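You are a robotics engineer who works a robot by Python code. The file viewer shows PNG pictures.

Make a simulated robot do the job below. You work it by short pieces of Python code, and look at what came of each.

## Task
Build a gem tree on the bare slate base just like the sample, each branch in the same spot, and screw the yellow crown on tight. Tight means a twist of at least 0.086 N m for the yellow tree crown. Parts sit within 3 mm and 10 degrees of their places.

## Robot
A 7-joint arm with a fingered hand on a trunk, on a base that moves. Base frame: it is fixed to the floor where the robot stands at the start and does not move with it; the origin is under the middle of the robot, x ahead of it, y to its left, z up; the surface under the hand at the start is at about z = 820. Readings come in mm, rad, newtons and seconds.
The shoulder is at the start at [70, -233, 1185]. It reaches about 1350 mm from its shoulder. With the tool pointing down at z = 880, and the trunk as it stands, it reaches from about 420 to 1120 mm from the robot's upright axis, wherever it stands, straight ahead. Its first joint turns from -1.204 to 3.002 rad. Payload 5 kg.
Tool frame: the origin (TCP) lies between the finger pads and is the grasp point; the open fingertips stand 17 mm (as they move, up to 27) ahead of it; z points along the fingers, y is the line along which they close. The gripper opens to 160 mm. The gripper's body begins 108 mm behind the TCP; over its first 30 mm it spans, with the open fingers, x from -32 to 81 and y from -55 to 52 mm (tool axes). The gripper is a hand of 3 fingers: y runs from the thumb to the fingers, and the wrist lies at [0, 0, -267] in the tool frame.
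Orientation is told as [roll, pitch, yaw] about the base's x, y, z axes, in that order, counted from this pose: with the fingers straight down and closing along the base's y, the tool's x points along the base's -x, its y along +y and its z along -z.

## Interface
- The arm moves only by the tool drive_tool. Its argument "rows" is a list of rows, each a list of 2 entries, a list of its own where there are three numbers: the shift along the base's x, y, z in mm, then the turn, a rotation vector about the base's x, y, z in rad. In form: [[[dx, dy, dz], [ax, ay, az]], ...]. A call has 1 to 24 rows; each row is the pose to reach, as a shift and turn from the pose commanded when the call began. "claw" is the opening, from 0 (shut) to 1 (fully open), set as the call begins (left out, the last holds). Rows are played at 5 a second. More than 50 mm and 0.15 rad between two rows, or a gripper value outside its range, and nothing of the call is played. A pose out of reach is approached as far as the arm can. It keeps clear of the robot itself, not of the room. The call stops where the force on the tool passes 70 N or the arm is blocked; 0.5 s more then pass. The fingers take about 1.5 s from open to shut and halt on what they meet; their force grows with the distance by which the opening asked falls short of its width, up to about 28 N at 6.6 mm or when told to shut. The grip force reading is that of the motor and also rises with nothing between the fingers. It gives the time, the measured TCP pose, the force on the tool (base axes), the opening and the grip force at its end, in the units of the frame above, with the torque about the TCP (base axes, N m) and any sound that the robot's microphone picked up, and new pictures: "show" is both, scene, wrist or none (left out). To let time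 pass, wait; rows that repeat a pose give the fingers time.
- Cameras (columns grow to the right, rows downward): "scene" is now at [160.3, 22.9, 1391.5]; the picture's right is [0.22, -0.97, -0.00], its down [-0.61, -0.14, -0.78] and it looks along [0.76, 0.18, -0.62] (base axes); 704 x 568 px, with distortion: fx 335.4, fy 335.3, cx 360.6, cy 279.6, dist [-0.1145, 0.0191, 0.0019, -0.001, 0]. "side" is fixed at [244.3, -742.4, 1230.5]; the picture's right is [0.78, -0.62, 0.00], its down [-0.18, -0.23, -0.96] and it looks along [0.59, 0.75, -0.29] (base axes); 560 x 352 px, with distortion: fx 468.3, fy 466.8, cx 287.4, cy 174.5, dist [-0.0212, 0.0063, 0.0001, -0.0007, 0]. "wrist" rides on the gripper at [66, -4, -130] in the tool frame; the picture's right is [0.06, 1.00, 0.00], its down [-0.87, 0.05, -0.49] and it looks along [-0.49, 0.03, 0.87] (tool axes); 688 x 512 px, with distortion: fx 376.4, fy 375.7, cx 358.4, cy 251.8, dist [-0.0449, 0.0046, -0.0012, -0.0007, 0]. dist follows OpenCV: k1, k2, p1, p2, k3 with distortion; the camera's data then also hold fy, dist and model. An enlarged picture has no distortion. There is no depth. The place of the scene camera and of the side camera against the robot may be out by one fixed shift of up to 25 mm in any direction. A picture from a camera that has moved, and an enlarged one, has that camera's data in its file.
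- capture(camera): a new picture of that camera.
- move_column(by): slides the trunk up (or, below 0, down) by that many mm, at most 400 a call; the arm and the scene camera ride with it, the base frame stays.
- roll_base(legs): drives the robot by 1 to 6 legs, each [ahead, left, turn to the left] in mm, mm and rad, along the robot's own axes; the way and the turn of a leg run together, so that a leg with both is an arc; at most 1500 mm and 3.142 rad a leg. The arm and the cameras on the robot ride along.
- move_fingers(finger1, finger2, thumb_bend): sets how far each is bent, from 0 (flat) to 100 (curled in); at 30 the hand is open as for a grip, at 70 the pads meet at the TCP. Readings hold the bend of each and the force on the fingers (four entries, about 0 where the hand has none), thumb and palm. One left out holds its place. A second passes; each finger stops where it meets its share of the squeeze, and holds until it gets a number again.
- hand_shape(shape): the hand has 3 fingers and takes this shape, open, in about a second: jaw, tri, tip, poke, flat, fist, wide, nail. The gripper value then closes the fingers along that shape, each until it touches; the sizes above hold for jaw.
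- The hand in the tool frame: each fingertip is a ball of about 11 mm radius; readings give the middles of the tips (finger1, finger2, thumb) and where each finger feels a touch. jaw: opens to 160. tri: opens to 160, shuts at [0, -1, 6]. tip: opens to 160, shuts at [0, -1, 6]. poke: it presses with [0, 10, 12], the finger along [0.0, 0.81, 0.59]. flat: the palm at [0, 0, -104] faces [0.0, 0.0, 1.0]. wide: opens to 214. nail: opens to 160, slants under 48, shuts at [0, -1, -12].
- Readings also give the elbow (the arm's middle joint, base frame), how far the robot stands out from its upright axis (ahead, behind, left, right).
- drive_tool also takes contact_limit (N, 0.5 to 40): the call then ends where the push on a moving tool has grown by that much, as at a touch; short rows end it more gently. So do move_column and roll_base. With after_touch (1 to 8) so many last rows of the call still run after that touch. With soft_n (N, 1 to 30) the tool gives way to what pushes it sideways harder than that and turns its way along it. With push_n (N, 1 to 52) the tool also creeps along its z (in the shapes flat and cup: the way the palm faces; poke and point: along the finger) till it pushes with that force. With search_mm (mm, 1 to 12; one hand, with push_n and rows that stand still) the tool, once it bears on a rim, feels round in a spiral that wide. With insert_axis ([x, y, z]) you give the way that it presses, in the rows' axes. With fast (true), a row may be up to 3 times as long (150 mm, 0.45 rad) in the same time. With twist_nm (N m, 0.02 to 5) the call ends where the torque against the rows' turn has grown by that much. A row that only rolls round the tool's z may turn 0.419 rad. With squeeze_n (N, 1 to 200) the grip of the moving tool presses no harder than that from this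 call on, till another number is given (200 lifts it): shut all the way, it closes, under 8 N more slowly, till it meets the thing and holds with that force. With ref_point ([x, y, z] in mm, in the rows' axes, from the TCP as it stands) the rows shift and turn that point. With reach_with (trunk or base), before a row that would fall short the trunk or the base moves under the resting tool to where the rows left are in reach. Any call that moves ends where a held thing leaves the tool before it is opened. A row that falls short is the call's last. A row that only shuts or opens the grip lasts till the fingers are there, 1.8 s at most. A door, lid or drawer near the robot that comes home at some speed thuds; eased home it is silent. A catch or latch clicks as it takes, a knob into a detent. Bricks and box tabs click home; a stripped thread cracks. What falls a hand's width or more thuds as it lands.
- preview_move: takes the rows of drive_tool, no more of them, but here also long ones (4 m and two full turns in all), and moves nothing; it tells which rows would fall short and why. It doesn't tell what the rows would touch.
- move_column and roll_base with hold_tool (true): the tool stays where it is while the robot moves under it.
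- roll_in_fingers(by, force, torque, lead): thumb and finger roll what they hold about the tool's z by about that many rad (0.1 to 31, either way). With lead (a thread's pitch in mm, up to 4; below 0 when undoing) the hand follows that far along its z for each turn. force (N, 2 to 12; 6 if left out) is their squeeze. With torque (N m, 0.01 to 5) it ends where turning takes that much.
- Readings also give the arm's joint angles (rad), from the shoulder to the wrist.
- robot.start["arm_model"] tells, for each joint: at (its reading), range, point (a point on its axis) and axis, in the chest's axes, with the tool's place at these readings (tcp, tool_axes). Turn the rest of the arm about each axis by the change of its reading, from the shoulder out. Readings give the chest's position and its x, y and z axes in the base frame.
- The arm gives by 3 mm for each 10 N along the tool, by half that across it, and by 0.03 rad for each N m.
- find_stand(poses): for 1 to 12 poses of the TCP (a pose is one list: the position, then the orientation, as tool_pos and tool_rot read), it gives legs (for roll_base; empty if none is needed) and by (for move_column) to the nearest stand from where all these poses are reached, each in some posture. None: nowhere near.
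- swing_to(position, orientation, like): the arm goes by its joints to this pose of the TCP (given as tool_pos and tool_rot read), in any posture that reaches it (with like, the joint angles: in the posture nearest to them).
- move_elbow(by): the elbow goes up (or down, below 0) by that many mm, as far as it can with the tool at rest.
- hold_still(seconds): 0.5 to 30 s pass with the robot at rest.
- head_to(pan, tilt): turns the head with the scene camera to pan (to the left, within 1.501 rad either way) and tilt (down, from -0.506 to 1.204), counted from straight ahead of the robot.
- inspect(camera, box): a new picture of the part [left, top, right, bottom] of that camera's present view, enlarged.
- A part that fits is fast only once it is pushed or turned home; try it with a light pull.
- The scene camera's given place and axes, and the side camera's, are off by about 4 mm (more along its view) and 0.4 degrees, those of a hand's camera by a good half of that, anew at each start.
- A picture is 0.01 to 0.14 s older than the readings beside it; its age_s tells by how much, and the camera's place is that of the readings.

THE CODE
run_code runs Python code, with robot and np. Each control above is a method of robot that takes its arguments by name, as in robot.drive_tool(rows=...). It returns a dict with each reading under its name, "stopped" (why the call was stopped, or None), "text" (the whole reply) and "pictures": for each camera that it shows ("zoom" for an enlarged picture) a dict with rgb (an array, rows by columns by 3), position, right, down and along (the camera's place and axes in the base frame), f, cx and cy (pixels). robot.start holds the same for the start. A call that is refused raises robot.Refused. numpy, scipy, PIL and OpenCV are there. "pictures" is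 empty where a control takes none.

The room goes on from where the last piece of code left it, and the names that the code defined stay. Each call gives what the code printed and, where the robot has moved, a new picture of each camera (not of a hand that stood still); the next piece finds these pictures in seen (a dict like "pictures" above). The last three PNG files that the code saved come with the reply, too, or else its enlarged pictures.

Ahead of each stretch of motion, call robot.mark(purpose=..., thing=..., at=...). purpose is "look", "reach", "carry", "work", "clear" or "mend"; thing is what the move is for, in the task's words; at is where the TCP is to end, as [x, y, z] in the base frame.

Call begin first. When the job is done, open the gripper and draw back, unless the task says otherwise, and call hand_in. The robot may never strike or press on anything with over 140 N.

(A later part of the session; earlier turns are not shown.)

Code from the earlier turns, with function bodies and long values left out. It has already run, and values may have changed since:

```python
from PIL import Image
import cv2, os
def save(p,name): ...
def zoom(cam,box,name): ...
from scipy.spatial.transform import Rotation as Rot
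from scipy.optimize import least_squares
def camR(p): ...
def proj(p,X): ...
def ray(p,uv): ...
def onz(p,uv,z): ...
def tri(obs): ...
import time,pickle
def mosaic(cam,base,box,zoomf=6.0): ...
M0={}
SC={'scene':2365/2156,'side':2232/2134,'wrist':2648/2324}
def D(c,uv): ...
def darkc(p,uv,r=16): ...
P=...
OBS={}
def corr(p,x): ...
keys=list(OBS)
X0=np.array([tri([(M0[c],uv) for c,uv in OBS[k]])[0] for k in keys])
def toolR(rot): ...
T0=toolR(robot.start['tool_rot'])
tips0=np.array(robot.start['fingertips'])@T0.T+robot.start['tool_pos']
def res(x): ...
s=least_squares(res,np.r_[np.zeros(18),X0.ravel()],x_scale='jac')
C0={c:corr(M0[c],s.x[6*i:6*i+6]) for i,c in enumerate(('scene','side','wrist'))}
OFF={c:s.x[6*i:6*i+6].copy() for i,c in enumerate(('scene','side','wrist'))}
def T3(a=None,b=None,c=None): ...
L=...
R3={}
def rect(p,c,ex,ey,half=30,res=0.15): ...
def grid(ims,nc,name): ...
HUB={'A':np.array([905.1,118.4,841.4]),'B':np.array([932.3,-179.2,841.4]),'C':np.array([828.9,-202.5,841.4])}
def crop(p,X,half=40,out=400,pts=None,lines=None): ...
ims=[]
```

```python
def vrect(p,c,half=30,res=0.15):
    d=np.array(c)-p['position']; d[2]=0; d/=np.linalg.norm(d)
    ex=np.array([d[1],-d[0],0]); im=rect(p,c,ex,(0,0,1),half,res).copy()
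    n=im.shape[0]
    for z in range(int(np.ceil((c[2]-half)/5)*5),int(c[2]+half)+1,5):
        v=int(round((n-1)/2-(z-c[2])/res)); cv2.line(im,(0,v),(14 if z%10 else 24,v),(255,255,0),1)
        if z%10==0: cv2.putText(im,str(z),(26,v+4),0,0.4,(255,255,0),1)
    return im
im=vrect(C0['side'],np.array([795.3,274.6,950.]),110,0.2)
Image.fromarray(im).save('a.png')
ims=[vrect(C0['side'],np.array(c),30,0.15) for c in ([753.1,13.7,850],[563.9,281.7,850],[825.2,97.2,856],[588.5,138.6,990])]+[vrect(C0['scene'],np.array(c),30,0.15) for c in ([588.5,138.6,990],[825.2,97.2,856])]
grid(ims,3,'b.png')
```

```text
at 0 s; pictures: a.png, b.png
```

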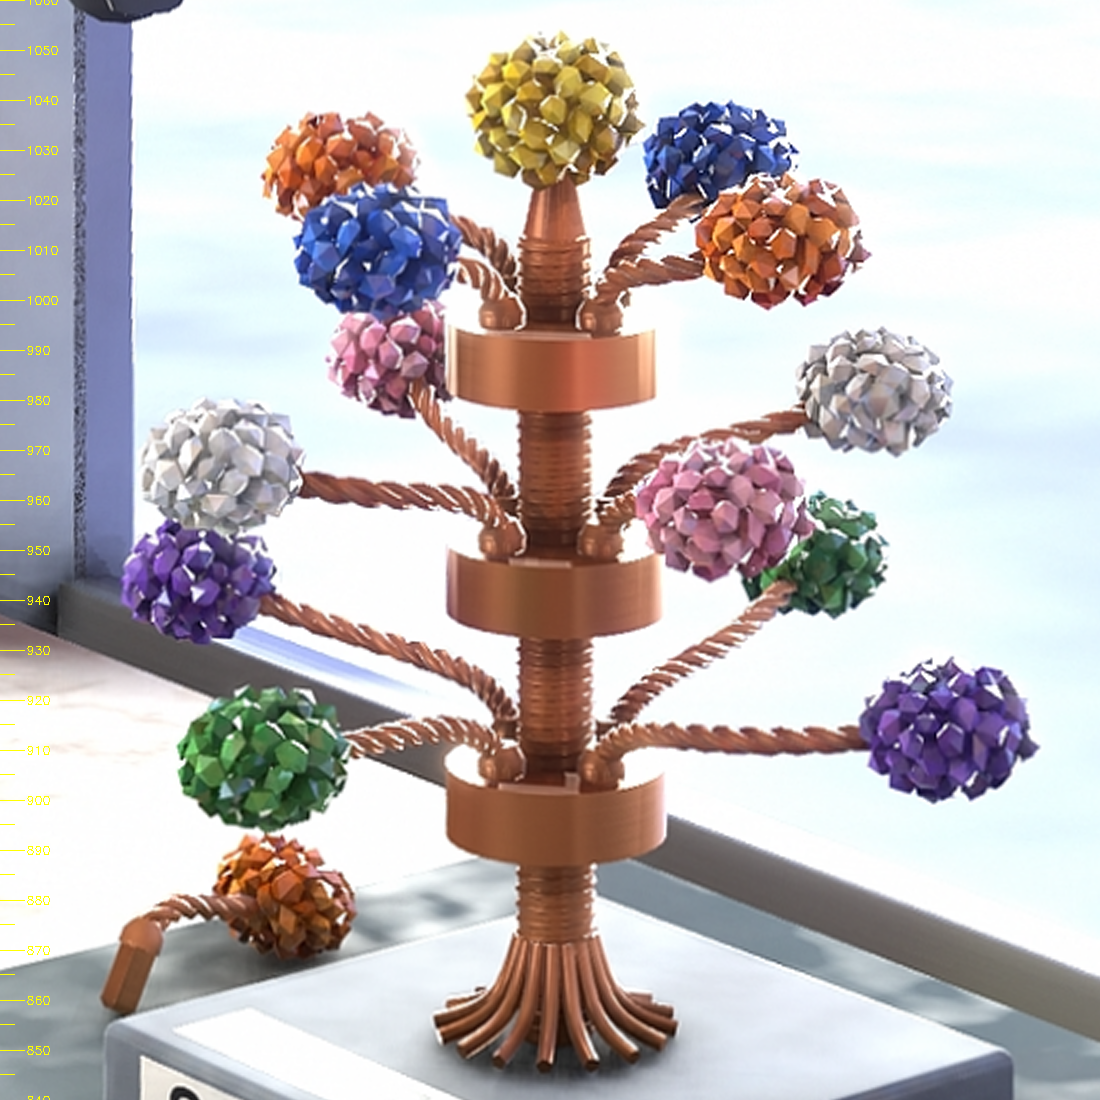

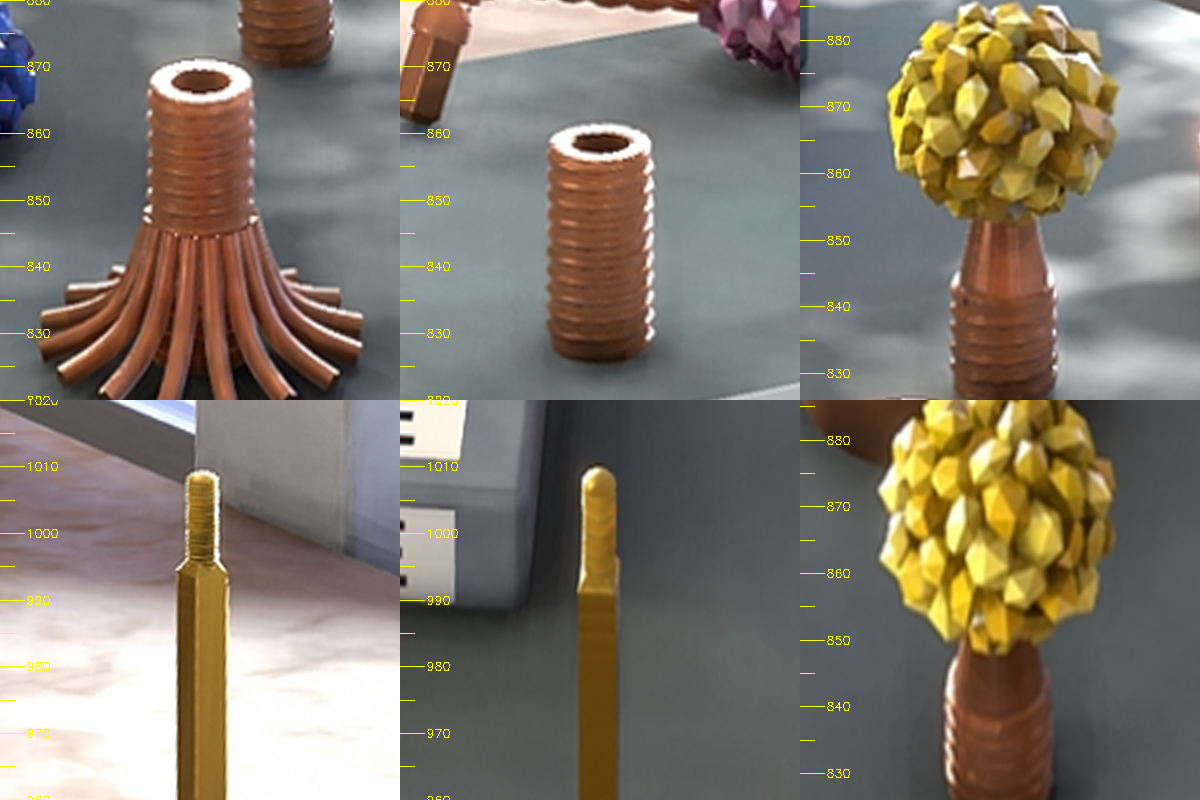

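```python
lib=r'''
import numpy as np, cv2
from scipy.spatial.transform import Rotation as Rot
from scipy.optimize import least_squares
from scipy.spatial import ConvexHull
def bez(Pc,n=14):
    t=np.linspace(0,1,n)[:,None]
    return (1-t)**3*Pc[0]+3*t*(1-t)**2*Pc[1]+3*t*t*(1-t)*Pc[2]+t**3*Pc[3]
def peg_pts(g):
    h=g['w']/2;L=g['L'];c=g['ch']
    sq=np.array([[1,1],[-1,1],[-1,-1],[1,-1]],float)
    return np.r_[np.c_[sq*h,np.zeros(4)],np.c_[sq*h,np.full(4,-L+c)],np.c_[sq*(h-c),np.full(4,-L)]]
_a=np.linspace(0,2*np.pi,16,endpoint=False)
def knob_pts(g):
    return np.concatenate([np.c_[r*g['kr']*np.cos(_a),r*g['kr']*np.sin(_a),np.full(16,z*g['kh'])] for r,z in((1,0),(0.92,0.55),(0.55,1))])
def poly_sdf(V,Q):
    H=ConvexHull(V).equations
    return (Q@H[:,:2].T+H[:,2]).max(1)
def chain_sdf(V,r,Q):
    A=V[:-1];Dv=V[1:]-A
    t=(((Q[:,None]-A)*Dv).sum(2)/np.maximum((Dv*Dv).sum(1),1e-9)).clip(0,1)
    d=np.linalg.norm(Q[:,None]-A-t[...,None]*Dv,axis=2)-(r[:-1]*(1-t)+r[1:]*t)
    return d.min(1)
def copper(rgb):
    f=rgb.astype(np.float32);R,G,B=f[...,0],f[...,1],f[...,2]
    s=((R-G)/(R+G+20)-0.02)/0.11
    return s.clip(0,1)
'''
open('lib1.py','w').write(lib);exec(lib)
G={'w':5.9,'L':12.5,'ch':0.8,'kr':4.7,'kh':6.3,'sr':2.4}
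TY={'L':dict(c=np.array([76.8,21.5,23.5])),'M':dict(c=np.array([56.5,-17.9,23.])),'S':dict(c=np.array([40.6,11.5,23.]))}
for t,v in TY.items():
    c=v['c']; v['P']=np.array([[0,0,4.5],[c[0]*0.12,0,15],[c[0]*0.5,c[1]*0.3,15],[c[0]*0.85,c[1]*0.82,21]])
BT={'blueL':'S','pinkL':'M','orangeL':'S','blueM':'S','whiteN':'M','whiteF':'M','purpleM':'L','greenM':'L','greenN':'L','orangeR':'S','pinkR':'M','purpleR':'L'}
def init_pose(k,roll=0):
    kn=R3[k+' knob'];cl=R3[k+' cl'];c=TY[BT[k]]['c']-[0,0,3]
    def fr(a,up):
        a=a/np.linalg.norm(a);b=np.cross(up,a);b/=np.linalg.norm(b);return np.c_[a,b,np.cross(a,b)]
    Rm=fr(cl-kn,[0,0,1.])@Rot.from_rotvec([roll,0,0]).as_matrix()@fr(c,[0,0,1.]).T
    return Rm,kn-Rm@[0,0,3]
BP={k:init_pose(k) for k in BT}
def draw_branch(q,im,Rm,t,ty,col=(0,255,255)):
    f=lambda X:proj(q,np.atleast_2d(X)@Rm.T+t)
    def pl(V,closed): cv2.polylines(im,[np.round(V*16).astype(np.int32)],closed,col,1,cv2.LINE_AA,4)
    V=f(peg_pts(G)); pl(V[ConvexHull(V).vertices],True); pl(V[8:],True)
    V=f(knob_pts(G)); pl(V[ConvexHull(V).vertices],True)
    pl(f(bez(TY[ty]['P'],30)),False)
    u=np.random.RandomState(0).randn(1500,3);u/=np.linalg.norm(u,axis=1)[:,None]
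    V=f(u*[16.3,16.3,13.3]+TY[ty]['c']); pl(V[ConvexHull(V).vertices],True)
def showb(keys,name,cams=('scene','side'),half=58,out=330,nc=4):
    ims=[]
    for k in keys:
        for c in cams:
            Rm,t=BP[k]; q=crop(C0[c],t+Rm@TY[BT[k]]['c']*0.55,half,out); im=q['rgb'].copy(); draw_branch(q,im,Rm,t,BT[k]); cv2.putText(im,k,(3,14),0,0.5,(255,255,255),1); ims.append(im)
    grid(ims,nc,name)
def bsdf(q,Q,Rm,t,Pc,g,parts=False):
    f=lambda X:proj(q,X@Rm.T+t)
    S=bez(Pc); dep=(S@Rm.T+t-q['position'])@q['along']
    a=poly_sdf(f(peg_pts(g)),Q);b=poly_sdf(f(knob_pts(g)),Q);c=chain_sdf(f(S),g['sr']*q['f']/dep,Q)
    return (a,b,c) if parts else np.minimum(np.minimum(a,b),c)
def mkdata(q,Rm,t,ty,band,step=1,nopeg=False):
    H,W=q['rgb'].shape[:2]
    Q=np.stack(np.meshgrid(np.arange(0,W,step),np.arange(0,H,step)),-1).reshape(-1,2).astype(float)
    sc=q['f']/np.linalg.norm(t-q['position'])
    d=bsdf(q,Q,Rm,t,TY[ty]['P'],G)
    cc=proj(q,Rm@TY[ty]['c']+t)[0]
    m=(np.abs(d)<band*sc)&(np.linalg.norm(Q-cc,axis=1)>19*q['f']/np.linalg.norm(Rm@TY[ty]['c']+t-q['position']))
    Q=Q[m]; o=copper(q['rgb'])[Q[:,1].astype(int),Q[:,0].astype(int)]
    return Q,o,sc
showb(list(BT)[:6],'a.png');showb(list(BT)[6:],'b.png')
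```

```text
at 0 s; pictures: a.png, b.png
```

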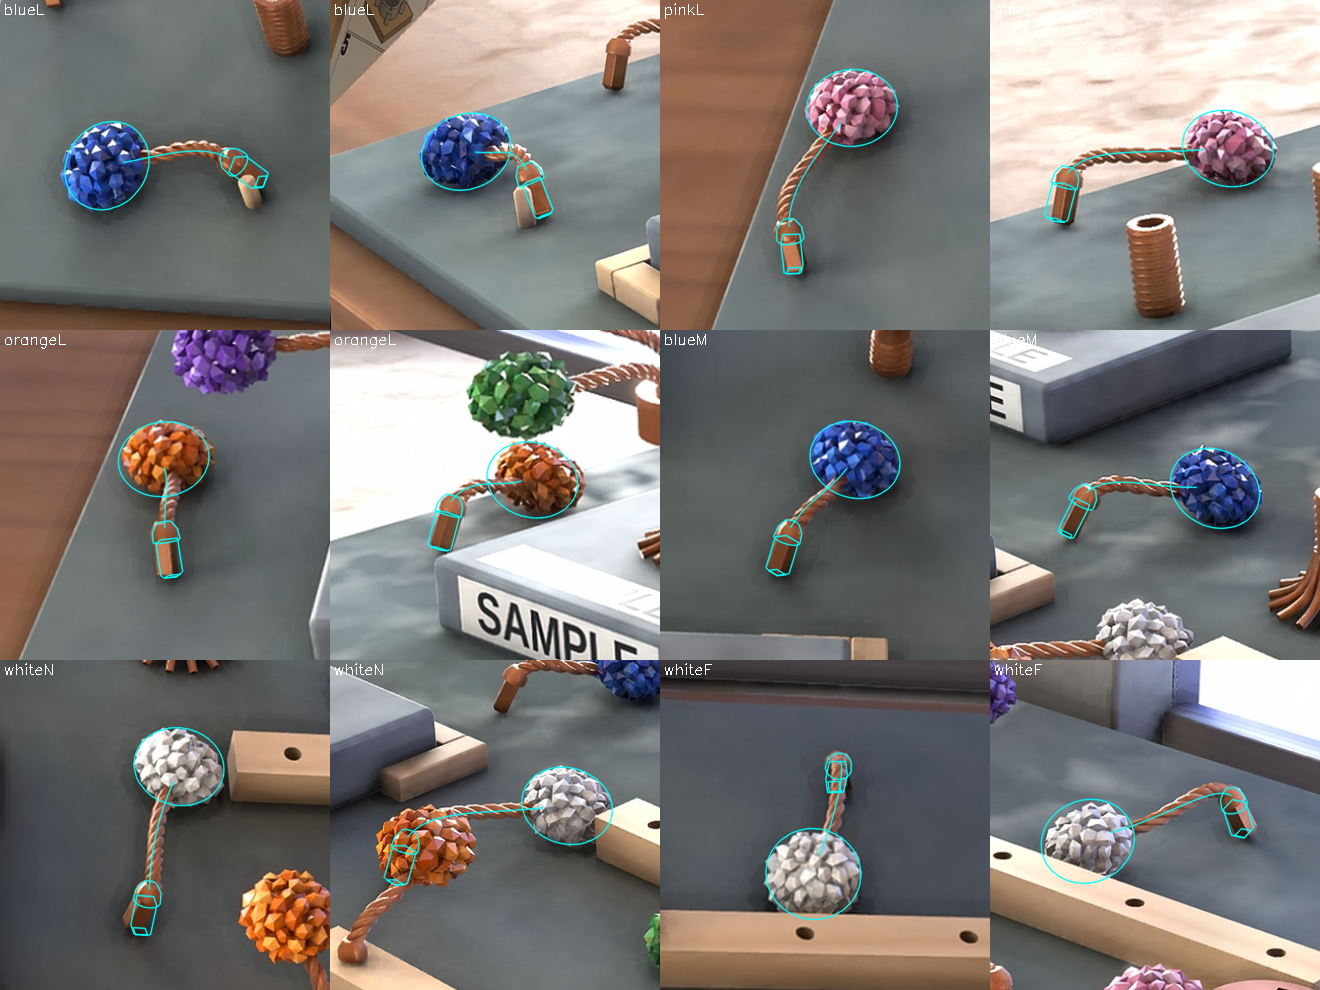

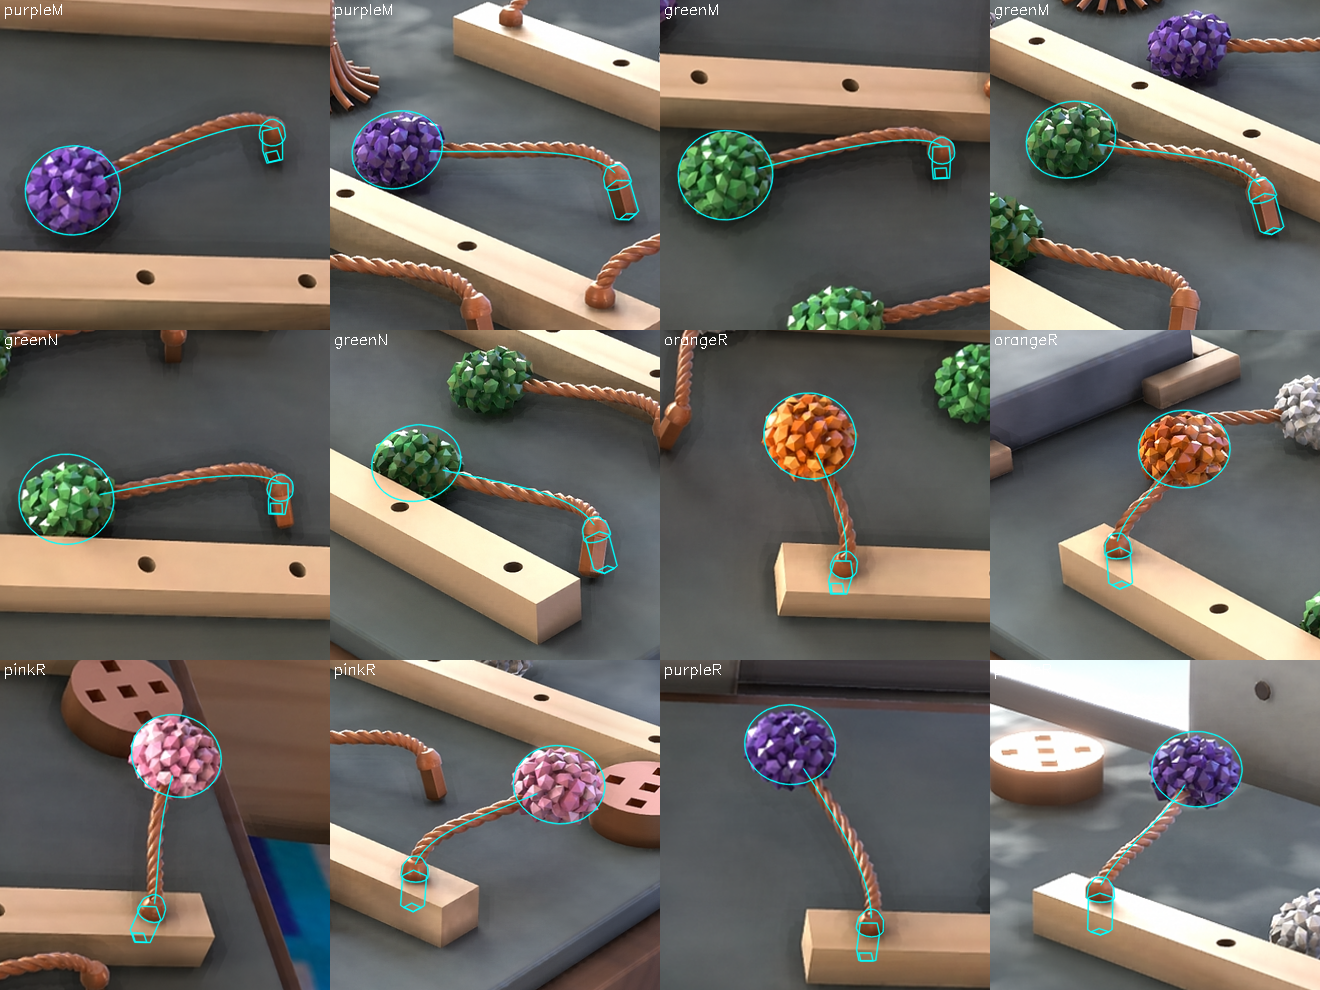

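```python
def edge_line(p,A,B,w=1.5,n=40,sign=0):
    A=np.array(A,float);B=np.array(B,float);d=(B-A)/np.linalg.norm(B-A);nn=np.array([-d[1],d[0],0])
    g=cv2.GaussianBlur(p['rgb'].astype(np.float32).mean(2),(0,0),0.8)
    ss=np.linspace(-w,w,61);out=[]
    for t in np.linspace(0,1,n):
        X=A+(B-A)*t+ss[:,None]*nn;uv=proj(p,X).astype(np.float32)
        v=cv2.remap(g,uv[None,:,0],uv[None,:,1],cv2.INTER_CUBIC)[0]
        out.append(v)
    out=np.array(out);gr=np.abs(np.gradient(cv2.GaussianBlur(out,(0,0),1.5),axis=1));k=gr.argmax(1)
    X=A+(B-A)*np.linspace(0,1,n)[:,None]+ss[k][:,None]*nn
    c=np.polyfit(np.linspace(0,1,n)*np.linalg.norm(B-A),ss[k],1)
    return np.degrees(np.arctan2(d[1],d[0])+c[0]),c[1],np.std(ss[k]-np.polyval(c,np.linspace(0,1,n)*np.linalg.norm(B-A)))
print('sample label',edge_line(C0['scene'],[730.5,307,853.4],[749.5,219,853.4],2.5),edge_line(C0['scene'],[744,308,853.4],[762,221,853.4],2.5))
print('rack',np.degrees(np.arctan2(19,111.3)))
ims=[rect(C0['scene'],[795.3,274.6,853.2],(1,0,0),(0,1,0),90,0.3),rect(C0['scene'],[588.5,138.6,853.2],(1,0,0),(0,1,0),90,0.3)]
for im,a in zip(ims,(12.0,9.66)):
    Rz=Rot.from_euler('z',a,degrees=True).as_matrix()[:2,:2]
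    V=(np.array([[1,1],[-1,1],[-1,-1],[1,-1]])*65)@Rz.T/0.3*[1,-1]+299.5
    cv2.polylines(im,[np.round(V*16).astype(np.int32)],True,(0,255,255),1,cv2.LINE_AA,4)
grid(ims,2,'a.png')
for t,(r,a) in {'L':(93,25.7),'M':(72.8,-1.9),'S':(56,24.0)}.items():
    a=np.radians(a-12.0); TY[t]['c']=np.array([r*np.cos(a)-14.2,r*np.sin(a),22.4]);print(t,TY[t]['c'])
R3['orangeL cl']=T3((407,832),(764,830))[0]
BP={k:init_pose(k,{'greenN':-0.4,'whiteN':0.15}.get(k,0)) for k in BT}
VIEWS={'blueL':['scene'],'pinkL':['scene','wrist'],'orangeL':['scene','wrist','side'],'blueM':['scene','side','wrist'],'whiteN':['scene','wrist'],'whiteF':['scene','side'],'purpleM':['scene','side','wrist'],'greenM':['scene'],'greenN':['scene','side']}
def jointfit(band,sig):
    ks=list(VIEWS);data=[]
    for k in ks:
        Rm,t=BP[k]
        for c in VIEWS[k]:
            q=crop(C0[c],t+Rm@TY[BT[k]]['c']*0.4,48,240); Q,o,sc=mkdata(q,Rm,t,BT[k],band); data.append((k,q,Q,o,sc))
    gk=['w','L','kr','kh','sr']
    def un(x):
        g=dict(G);g.update({a:G[a]+x[i] for i,a in enumerate(gk)})
        Pc={}
        for i,t in enumerate('LMS'):
            y=x[5+9*i:14+9*i];Pc[t]=TY[t]['P']+np.array([[y[0],0,0],[y[1],y[2],y[3]],[y[4],y[5],y[6]],[0,y[7],y[8]]])
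        ps={k:(Rot.from_rotvec(x[32+6*i+3:32+6*i+6]/30).as_matrix()@BP[k][0],BP[k][1]+x[32+6*i:35+6*i]) for i,k in enumerate(ks)}
        return g,Pc,ps
    def res(x):
        g,Pc,ps=un(x);r=[]
        for k,q,Q,o,sc in data:
            d=bsdf(q,Q,*ps[k],Pc[BT[k]],g); r.append(1/(1+np.exp((d/sc/sig).clip(-30,30)))-o)
        for k in ks: r.append((ps[k][0]@TY[BT[k]]['c']+ps[k][1]-R3[k+' cl'])*1.5); r.append((ps[k][0]@[0,0,3.]+ps[k][1]-R3[k+' knob'])*0.3)
        r.append(x[:32]*0.1)
        return np.concatenate(r)
    s=least_squares(res,np.zeros(32+6*len(ks)),diff_step=None,max_nfev=12,loss='soft_l1',f_scale=0.4)
    g,Pc,ps=un(s.x);G.update(g)
    for t in Pc:TY[t]['P']=Pc[t]
    BP.update(ps);print(s.cost,len(s.fun))
t0=time.time()
jointfit(3.5,0.7);jointfit(1.6,0.22)
print(G,time.time()-t0)
for t in TY: print(t,TY[t]['P'].round(1).tolist())
showb(list(BT)[:9],'b.png',half=52,out=260,nc=6)
```

```text
sample label (np.float64(-77.81323890974089), np.float64(-0.1816056910569108), np.float64(1.383501997278963)) (np.float64(-78.88928354522324), np.float64(2.313211382113819), np.float64(0.5354004613151202))
rack 9.687566540787465
L [76.154 22.026 22.4  ]
M [ 56.468 -17.489  22.4  ]
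S [40.576 11.643 22.4  ]
1295.633487985249 76610
718.9956901051363 40838
{'w': np.float64(5.8850841862091405), 'L': np.float64(13.490193616360013), 'ch': 0.8, 'kr': np.float64(4.920275798475827), 'kh': np.float64(6.462296604502967), 'sr': np.float64(2.6464077622661)} 400.7730071544647
L [[1.8, 0.0, 4.5], [7.8, -2.8, 14.9], [31.1, 1.0, 10.6], [65.3, 15.9, 19.3]]
M [[1.7, 0.0, 4.5], [4.1, 2.2, 16.4], [30.5, -3.8, 11.2], [48.0, -14.0, 21.5]]
S [[0.8, 0.0, 4.5], [5.5, -1.7, 17.2], [18.4, 3.2, 9.5], [34.5, 7.5, 21.5]]
at 0 s; pictures: a.png, b.png
```

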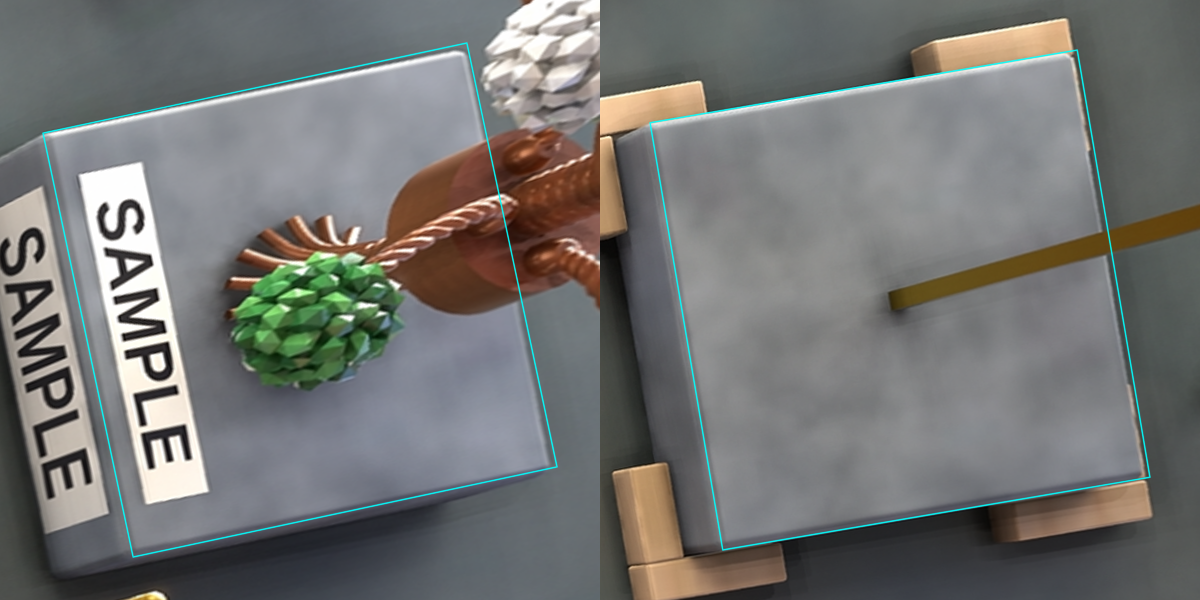

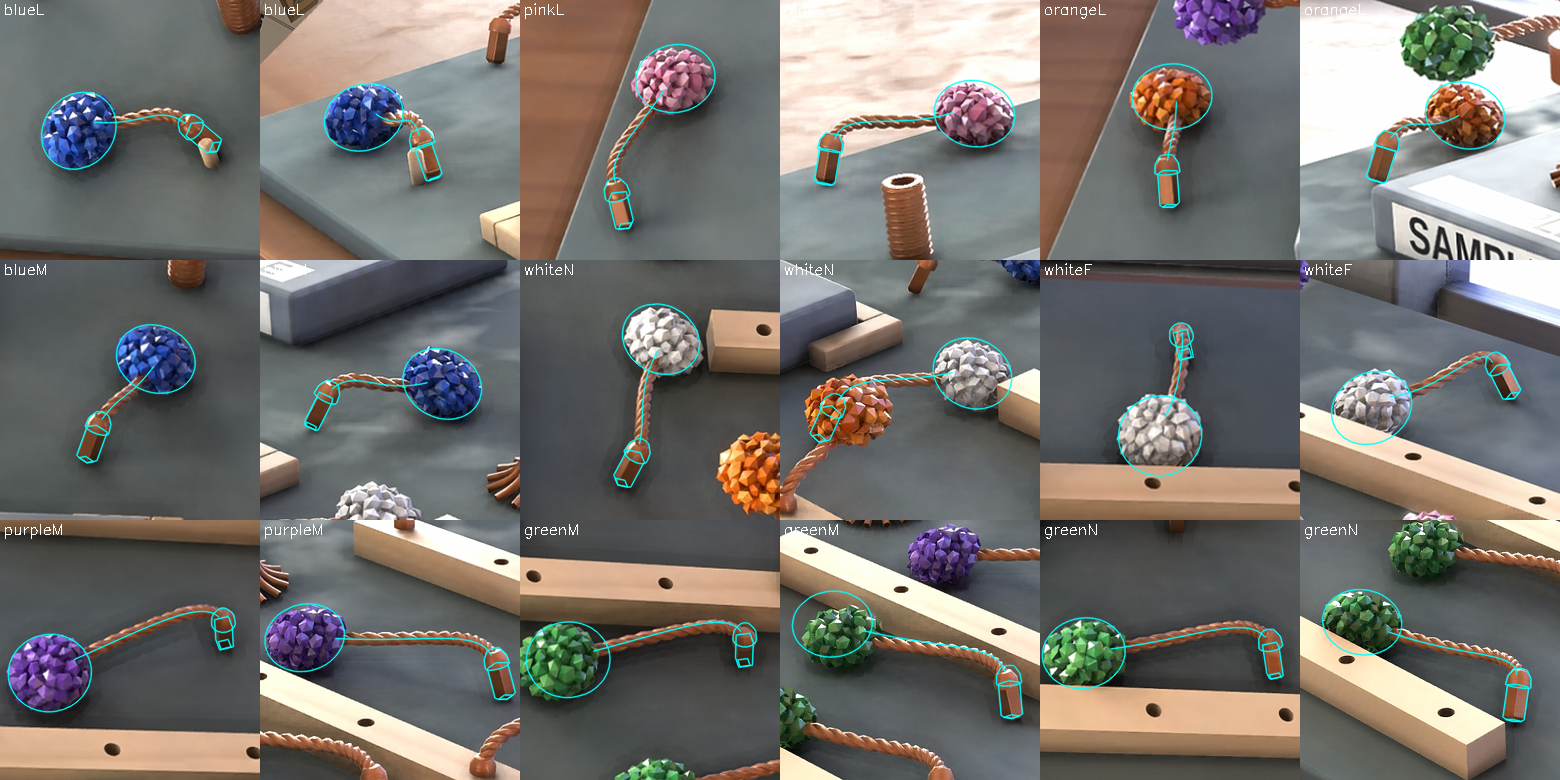

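```python
lib2=r'''
from scipy.spatial.transform import Slerp
FLIP=np.diag([-1.,1,-1])
def Rz(d): return Rot.from_euler('z',d,degrees=True).as_matrix()
def Rx(d): return Rot.from_euler('x',d,degrees=True).as_matrix()
def Ry(d): return Rot.from_euler('y',d,degrees=True).as_matrix()
def HR(yaw,pitch=0,roll=0): return Rz(yaw)@Ry(pitch)@Rx(roll)@FLIP
def eul(Rm): return Rot.from_matrix(Rm@FLIP).as_euler('xyz')
ST={}
LOG=[]
def upd(r,show=True):
    ST.update({k:v for k,v in r.items() if k not in('pictures','text')})
    ST['p']=np.array(r['tool_pos'],float);ST['R']=toolR(r['tool_rot']);LOG.append({k:v for k,v in r.items() if k!='pictures'})
    if show: print('t',r['clock'],'stop',r['stopped'],'p',r['tool_pos'],'rpy',np.degrees(r['tool_rot']).round(1),'F',r['ft_force'],'T',r['torque'],'open',r['opening'],'gf',r['gripper_force'],'ff',r['finger forces'],'\n  tips',r['fingertips'],'q',r['joint angles'],{k:v for k,v in r.items() if k not in robot.start})
    return r
def rounded(pts,rad):
    pts=[np.array(p,float) for p in pts];out=[pts[0]]
    for i in range(1,len(pts)-1):
        a,b,c=pts[i-1:i+2];la,lc=np.linalg.norm(a-b),np.linalg.norm(c-b)
        ra=min(rad,la*(0.5 if i>1 else 0.7));rc=min(rad,lc*(0.5 if i<len(pts)-2 else 0.7))
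        A=b+(a-b)/la*ra;Cc=b+(c-b)/lc*rc
        for t in np.linspace(0,1,15): out.append((1-t)**2*A+2*t*(1-t)*b+t*t*Cc)
    out.append(pts[-1]);return np.array(out)
def plan(pts,R1,p0=None,R0=None,rad=60,rs=(0.0,1.0),step=42,astep=0.135,turn=None,ease=(0.5,0.3),ref=None):
    """smooth path of poses; turn = total yaw change in deg (to pick the way round); ref = tool-frame point that follows pts"""
    p0=ST['p'] if p0 is None else p0;R0=ST['R'] if R0 is None else R0
    ref=np.zeros(3) if ref is None else np.array(ref,float)
    C=rounded([p0+R0@ref]+list(pts),rad);s=np.r_[0,np.cumsum(np.linalg.norm(np.diff(C,axis=0),axis=1))];Lt=max(s[-1],1e-6)
    u=np.linspace(0,1,400);P=np.c_[[np.interp(u*Lt,s,C[:,i]) for i in range(3)]].T
    w=((u-rs[0])/(rs[1]-rs[0])).clip(0,1);w=0.5*w+0.5*w*w*(3-2*w)
    if turn is None: Rs=Rot.from_rotvec(w[:,None]*Rot.from_matrix(R1@R0.T).as_rotvec()).as_matrix()@R0
    else:
        rv=Rot.from_matrix(R0.T@Rz(-turn)@R1).as_rotvec()
        Rs=Rot.from_euler('z',(w*turn)[:,None],degrees=True).as_matrix()@R0@Rot.from_rotvec(w[:,None]*rv).as_matrix()
    P=P-Rs@ref
    dp=np.linalg.norm(np.diff(P,axis=0),axis=1);da=Rot.from_matrix(Rs[1:]@Rs[:-1].transpose(0,2,1)).magnitude()
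    c=np.r_[0,np.cumsum(np.maximum(dp/step,da/astep))];tot=c[-1]
    head=[ease[0]] if ease[0] else [];tail=([ (1+ease[1])/2,ease[1]] if ease[1] else [])
    rest=tot-sum(head)-sum(tail)
    if rest>0.4: n=int(np.ceil(rest));d=head+[rest/n]*n+tail
    else: n=max(1,int(np.ceil(tot/0.6)));d=[tot/n]*n
    idx=np.interp(np.cumsum(d),c,np.arange(400));out=[]
    for x in idx:
        i=min(int(x),398);f=x-i
        out.append((P[i]*(1-f)+P[i+1]*f,Rot.from_rotvec(f*Rot.from_matrix(Rs[i+1]@Rs[i].T).as_rotvec()).as_matrix()@Rs[i]))
    out[-1]=(P[-1],Rs[-1]);return out
def torows(poses,p0=None,R0=None):
    p0=ST['p'] if p0 is None else p0;R0=ST['R'] if R0 is None else R0
    return [[(p-p0).round(3).tolist(),Rot.from_matrix(Rm@R0.T).as_rotvec().round(5).tolist()] for p,Rm in poses]
def run(poses,show=True,**kw):
    p0,R0=ST['p'],ST['R'];n=int(np.ceil(len(poses)/24));m=int(np.ceil(len(poses)/n))
    for i in range(0,len(poses),m):
        ch=poses[i:i+m];r=robot.drive_tool(rows=torows(ch,p0,R0),**kw);upd(r,show and (i+m>=len(poses) or bool(r['stopped'])))
        if r['stopped']: break
        p0,R0=ch[-1]
    return r
def prev(poses):
    k=max(1,int(np.ceil(len(poses)/24)));ps=poses[::-1][::k][::-1]
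    r=robot.preview_move(rows=torows(ps));print(r['text'][:600]);return r
def cal(p,cam):
    """apply the calibration (in the camera's own frame for the wrist)"""
    if cam!='wrist': return corr(p,OFF[cam])
    U,_,Vt=np.linalg.svd(camR(p));Rc=U@Vt
    return corr(p,np.r_[Rc.T@WOFF[:3],Rc.T@WOFF[3:]])
def look(cam,X,half=30,maxz=6):
    """zoomed, calibrated picture about the point X"""
    b=cal(BASE[cam],cam);H,W=b['rgb'].shape[:2];uv=proj(b,X)[0];dep=(np.array(X)-b['position'])@b['along']
    h=max(half*b['f']/dep*1.12*np.linalg.norm(np.array(X)-b['position'])/dep,H/maxz/2);w=h*W/H
    w=min(w,W/2);h=min(h,H/2)
    u=np.clip(uv[0],w,W-w);v=np.clip(uv[1],h,H-h)
    p=robot.inspect(camera=cam,box=[int(u-w),int(v-h),int(u+w),int(v+h)])['pictures']['zoom']
    q=cal(p,cam);q['raw']={k:p[k] for k in('position','right','down','along')};q['cam']=cam;return q
BASE={}
def snap(cams=('scene','side','wrist')):
    for c in cams: BASE[c]=robot.capture(camera=c)['pictures'][c]
'''
open('lib2.py','w').write(lib2);exec(lib2)
Rc=camR(M0['wrist']);WOFF=np.r_[Rc@OFF['wrist'][:3],Rc@OFF['wrist'][3:]];print(WOFF)
upd(robot.start,False)
ROD=np.array([588.5,138.6]);A0=9.66
ROOT=np.array([753.1,13.7,867.4])
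for yaw in (0,10,25):
    R1=HR(yaw,-25);print(R1[:,2])
    ps=plan([[690,20,990],ROOT-R1[:,2]*60],R1);print(len(ps));prev(ps)
```

```text
[ 0.043 -0.428  0.334 -0.004 -0.001 -0.   ]
[ 0.423  0.    -0.906]
10
every row is in reach
fingertips at the last pose, as now bent (base frame): [[716.0, 105.0, 911.0], [743.0, 105.0, 924.0], [729.0, -77.0, 920.0]]
[ 0.416  0.073 -0.906]
10
every row is in reach
fingertips at the last pose, as now bent (base frame): [[701.0, 97.0, 911.0], [728.0, 102.0, 924.0], [745.0, -80.0, 920.0]]
[ 0.383  0.179 -0.906]
10
every row is in reach
fingertips at the last pose, as now bent (base frame): [[682.0, 81.0, 911.0], [706.0, 92.0, 924.0], [770.0, -79.0, 920.0]]
at 0 s; pictures: scene, wrist, side
```

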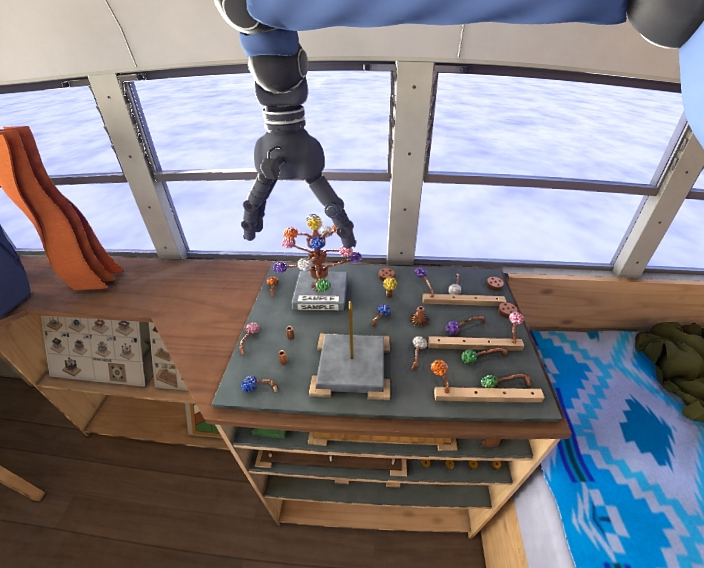

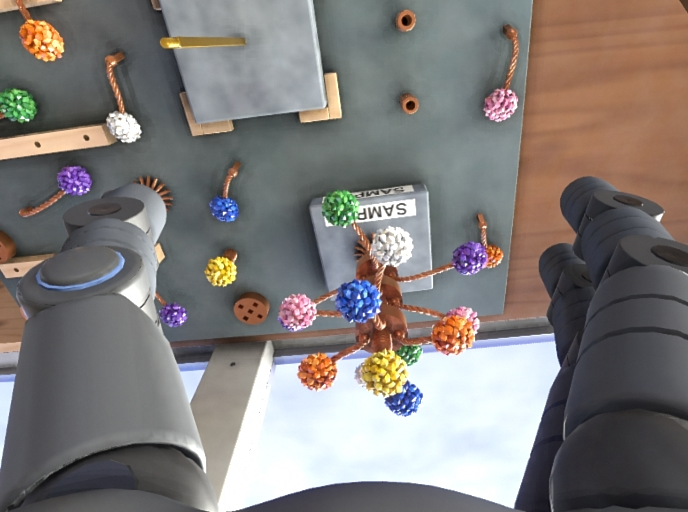

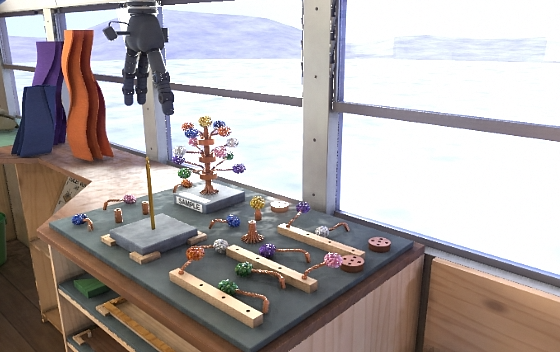

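```python
R1=HR(10,-25)
pre=ROOT+[0,0,-4]-R1[:,2]*60
robot.mark(purpose='reach',thing='tree root',at=pre.tolist())
upd(robot.hand_shape(shape='tip'))
ps=plan([[690,20,1000],pre],R1)
r=run(ps,claw=0.25)
print(r['text'])
```

```text
t 0.9 stop None p [648.4, 245.4, 1101.9] rpy [0.1 0.1 0. ] F [-0.4, -1.0, -0.1] T [0.01, 0.0, -0.03] open 159.8 gf 0.1 ff [0.0, 0.1, 0.1, 0.0, 0.1, 0.0] 
  tips [[15.5, 89.7, 7.6], [-15.4, 90.7, 6.9], [-0.1, -92.3, 5.2]] q [2.119, -0.031, -1.665, 1.564, -1.461, 0.546, 1.6] {}
t 4.1 stop None p [728.6, 11.2, 919.8] rpy [  0.1 -24.9  10.1] F [-0.1, 0.2, 0.7] T [0.04, 0.04, 0.02] open 40.5 gf 0.2 ff [0.0, 0.0, 0.1, 0.0, 0.0, 0.0] 
  tips [[15.0, 30.5, 6.3], [-14.7, 30.2, 5.6], [0.8, -32.0, 5.0]] q [2.07, 0.361, -2.026, 2.103, -1.089, -0.169, 1.522] {"joints allow a turn about the tool's z of": [1.571, -4.538]}
clock: 4.1
tool_pos: [728.6, 11.2, 919.8]
tool_rot: [0.002, -0.435, 0.176]
ft_force: [-0.1, 0.2, 0.7]
torque: [0.04, 0.04, 0.02]
opening: 40.5
gripper_force: 0.2
shape: tip
bend: [60.0, 60.0, 60.0]
finger forces: [0.0, 0.0, 0.1, 0.0, 0.0, 0.0]
fingertips: [[15.0, 30.5, 6.3], [-14.7, 30.2, 5.6], [0.8, -32.0, 5.0]]
joint angles: [2.07, 0.361, -2.026, 2.103, -1.089, -0.169, 1.522]
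elbow: [551.5, -398.7, 1426.2]
joints allow a turn about the tool's z of: [1.571, -4.538]
trunk travel left (down, up): [-575.0, 365.0]
robot x, y, heading: [-1.3, 0.1, -0.002]
stands out: [754.0, 280.0, 280.0, 491.0]
chest position: [4.9, -3.3, 1186.0]
chest axes: [[1.0, 0.0, -0.0045], [0.0, 1.0, 0.0025], [0.0045, -0.0025, 1.0]]
head pan, tilt: [0.227, 0.668]
at 4 s; pictures: scene, wrist, side
```

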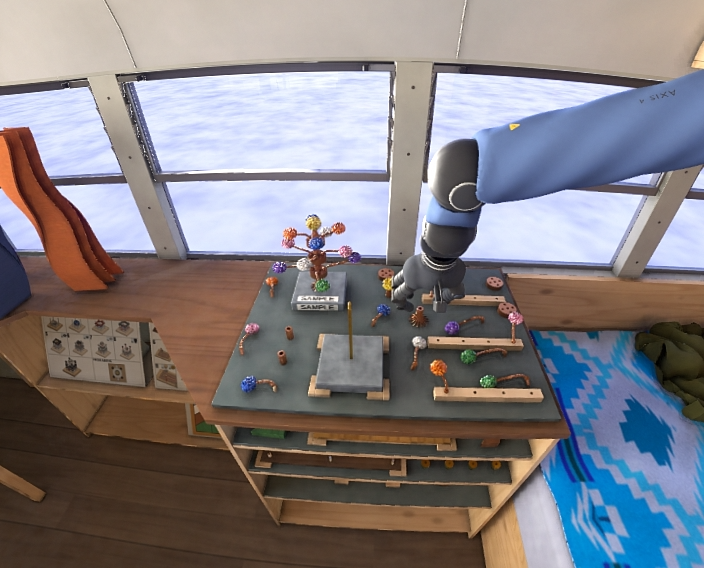

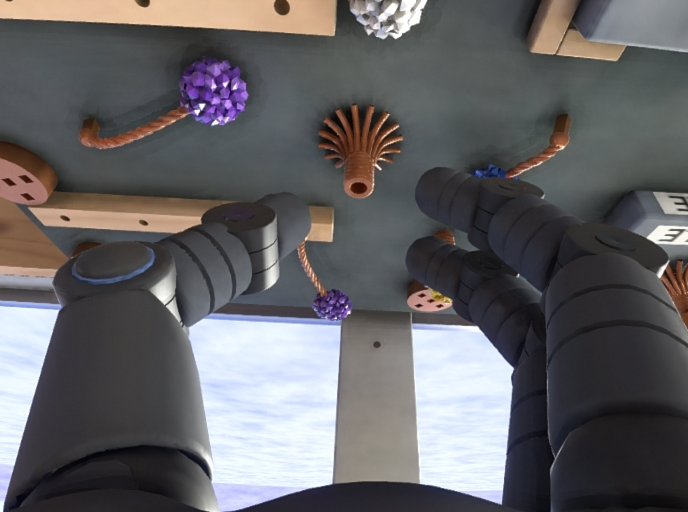

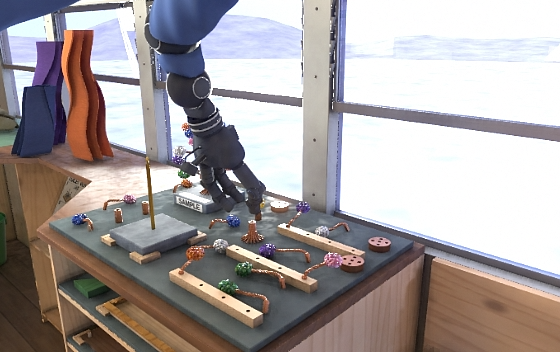

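```python
lib3=r'''
def holec(p,X,half=7,res=0.1,thr=None):
    im=rect(p,X,(1,0,0),(0,1,0),half,res);g=cv2.GaussianBlur(im[...,0].astype(np.float32),(0,0),1.0);n=g.shape[0];c=n//2
    yy,xx=np.mgrid[:n,:n];rr=np.hypot(xx-c,yy-c)*res
    bg=np.percentile(g[(rr>5)&(rr<6.5)],50);fg=np.percentile(g[rr<2.2],80)
    m=(g<(bg+fg)/2).astype(np.uint8);k,l=cv2.connectedComponents(m);v=l[rr<1.5];v=v[v>0]
    if len(v)==0: return None
    ys,xs=np.nonzero(l==np.bincount(v).argmax())
    if xs.min()==0 or ys.min()==0 or xs.max()==n-1 or ys.max()==n-1: return None
    return np.array(X)+[(xs.mean()-(n-1)/2)*res,-(ys.mean()-(n-1)/2)*res,0],len(xs)*res*res
def inview(p,X,m=6):
    X=np.array(X,float)
    if (X-p['position'])@p['along']<20: return False
    c=camR(p)@(X-p['position'])
    if np.hypot(c[0],c[1])/c[2]>1.35: return False
    uv=proj(p,X)[0];H,W=p['rgb'].shape[:2];return m<uv[0]<W-m and m<uv[1]<H-m
'''
open('lib3.py','w').write(lib3);exec(lib3)
LM={k:X.copy() for k,X in zip(keys,s.x[18:].reshape(-1,3))} if len(s.x)==18+3*len(keys) else None
print(LM is None)
snap()
print(BASE['scene']['position'],BASE['scene']['along'],BASE['wrist']['position'])
ims=[]
wb=cal(BASE['wrist'],'wrist')
W1={}
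for k in ('r2h1','r3h2','r3h3','root','hubC','b1'):
    q=look('wrist',LM[k],10);W1[k]=q
    c=crop(q,LM[k],12,300);im=c['rgb'].copy();cv2.drawMarker(im,(150,150),(0,255,255),0,20);ims.append(im)
    print(k,inview(wb,LM[k]),holec(q,LM[k]),LM[k])
grid(ims,6,'a.png')
```

```text
False
[ 160.2   20.5 1392.2] [ 0.762  0.178 -0.622] [ 614.8  -13.9 1011.5]
r2h1 False None [684.92  -34.996 843.407]
r3h2 True None [838.627 -65.916 843.39 ]
r3h3 True None [ 848.084 -121.662  843.394]
root True (array([754.93 ,  15.874, 867.382]), 54.73000000000001) [753.118  13.729 867.382]
hubC True None [ 828.879 -202.469  841.39 ]
b1 True None [990.436  89.584 855.489]
at 4 s; pictures: a.png
```

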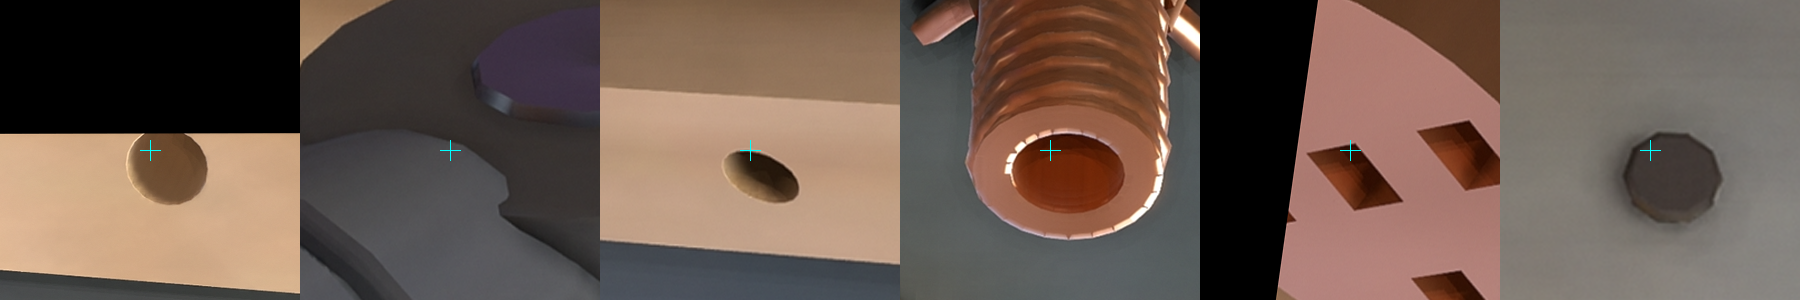

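```python
def meta(p):
    m={k:p[k] for k in p if k not in('rgb','raw')}
    if 'raw' in p: m.update(p['raw'])
    return m
BO=[]  # view id, cam, raw camera, key, uv, sigma(px)
for k,ob in OBS.items():
    if k in('lTL',): continue
    for c,uv in ob: BO.append((c+'0',c,meta(M0[c]),k,uv,(0.7 if k[0]=='r' and k!='root' else 3 if k in('thd','thb','crown','scrown') else 1.3)))
for k,kk in (('rodtip','rodtip'),('rodfoot','rodfoot')):
    LM[k]=R3[k].copy()
    for c,uv in zip(('scene','side','wrist'),L[k]): BO.append((c+'0',c,meta(M0[c]),k,D(c,uv),3))
for k,uv in {'r2h1':(167,167),'r3h3':(161,177),'root':(168,173),'hubC':(155,177),'b1':(173,177)}.items():
    c=crop(W1[k],LM[k],12,300);o,d=ray(c,uv)
    BO.append(('w1','wrist',meta(W1[k]),k,proj(W1[k],o+d*200)[0],1.5))
lib4=r'''
def ba(verbose=True):
    global WOFF
    ks=sorted({o[3] for o in BO});vs=sorted({o[0] for o in BO if o[1]!='side'})
    ki={k:i for i,k in enumerate(ks)};vi={v:i for i,v in enumerate(vs)}
    Rc=np.array([(lambda U,S,V:U@V)(*np.linalg.svd(camR(o[2]))) for o in BO]);pc=np.array([o[2]['position'] for o in BO],float)
    ff=np.array([o[2]['f'] for o in BO]);cc=np.array([[o[2]['cx'],o[2]['cy']] for o in BO]);uv=np.array([o[4] for o in BO]);sg=np.array([o[5] for o in BO],float)
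    ci=np.array([('scene','side','wrist').index(o[1]) for o in BO]);kk=np.array([ki[o[3]] for o in BO]);vv=np.array([vi.get(o[0],-1) for o in BO]);isw=ci==2
    nk,nv=len(ks),len(vs)
    def rp(x):
        off=x[:18].reshape(3,6)[ci].copy();X=x[18:18+3*nk].reshape(-1,3);nu=np.r_[x[18+3*nk:].reshape(-1,6),np.zeros((1,6))]
        off[isw,:3]=np.einsum('nij,ni->nj',Rc[isw],off[isw,:3]);off[isw,3:]=np.einsum('nij,ni->nj',Rc[isw],off[isw,3:])
        off+=nu[vv]
        d=Rot.from_rotvec(off[:,3:]).inv().apply(X[kk]-pc-off[:,:3]);c=np.einsum('nij,nj->ni',Rc,d)
        return c[:,:2]/c[:,2:]*ff[:,None]+cc-uv,X,nu
    def res(x):
        e,X,nu=rp(x);r=[(e/sg[:,None]).ravel()]
        r.append((x[:18].reshape(3,6)/np.array([[15]*3+[.007]*3,[15]*3+[.007]*3,[2.5]*3+[.005]*3])).ravel())
        r.append((nu/np.array([.15]*3+[.0005]*3)).ravel())
        for grp,sd in (([k for k in ks if k[0]=='r' and k[2]=='h'],0.15),(['hubA','hubB','hubC'],0.3),(['spA','spB'],0.3)):
            z=X[[ki[k] for k in grp],2];r.append((z-z.mean())/sd)
        return np.concatenate(r)
    x0=np.r_[OFF['scene'],OFF['side'],WOFF,np.array([LM[k] for k in ks]).ravel(),np.zeros(6*nv)]
    s=least_squares(res,x0,x_scale='jac',loss='soft_l1',f_scale=2)
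    OFF['scene'],OFF['side'],WOFF=s.x[:6],s.x[6:12],s.x[12:18];e,X,nu=rp(s.x)
    for k in ks: LM[k]=X[ki[k]].copy()
    sd=np.sqrt(np.diag(np.linalg.inv(s.jac.T@s.jac)))
    if verbose:
        print(np.c_[s.x[:18].reshape(3,6)[:,:3],s.x[:18].reshape(3,6)[:,3:]*1000].round(2),'\nsd',sd[12:15].round(2),(sd[15:18]*1000).round(2),'rms',np.sqrt(np.mean((e/sg[:,None])**2)).round(2))
        print({v:np.r_[nu[vi[v],:3],nu[vi[v],3:]*1000].round(2).tolist() for v in vs[-4:]})
        print({k:LM[k].round(1).tolist() for k in ('r2h1','r3h3','root','hubA','hubB','hubC','spA','spB','rodtip','rodfoot')})
    return e
'''
open('lib4.py','w').write(lib4);exec(lib4)
e=ba();print(e[-5:])
wb=cal(BASE['wrist'],'wrist');tp=np.array(ST['fingertips'])@ST['R'].T+ST['p']
ims=[]
for X in tp:
    q=look('wrist',X,16);c=crop(q,X,16,320);im=c['rgb'].copy();cv2.circle(im,(160,160),110,(0,255,255),1);ims.append(im)
for cam in('side',):
    X=tp[2];q=look(cam,X,16);c=crop(q,X,16,320);im=c['rgb'].copy();cv2.circle(im,(160,160),110,(0,255,255),1);ims.append(im)
grid(ims,4,'a.png')
```

```text
[[ 8.    2.11 15.51 -0.23  0.36 -1.84]
 [ 7.52  3.62 15.67  0.44  0.33  2.85]
 [ 0.44 -0.96 -1.45 -4.35 -1.03  0.2 ]] 
sd [2.34 2.05 1.58] [1.57 1.58 2.24] rms 0.31
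{'scene0': [0.0, 0.0, 0.0, -0.0, 0.0, -0.01], 'w1': [-0.01, 0.01, -0.02, 0.03, 0.07, 0.06], 'wrist0': [0.01, -0.01, 0.01, -0.07, -0.1, -0.04]}
{'r2h1': [682.9, -32.9, 847.1], 'r3h3': [845.0, -119.2, 847.2], 'root': [750.5, 15.2, 871.1], 'hubA': [901.5, 119.4, 845.2], 'hubB': [928.7, -176.2, 845.1], 'hubC': [826.1, -199.4, 845.2], 'spA': [562.7, 281.9, 862.3], 'spB': [631.2, 293.8, 862.3], 'rodtip': [587.2, 139.7, 1010.7], 'rodfoot': [586.8, 139.5, 856.9]}
[[-0.264 -0.005]
 [ 0.332 -0.27 ]
 [ 0.26  -0.005]
 [-0.05   0.054]
 [-0.026  0.02 ]]
at 4 s; pictures: a.png
```

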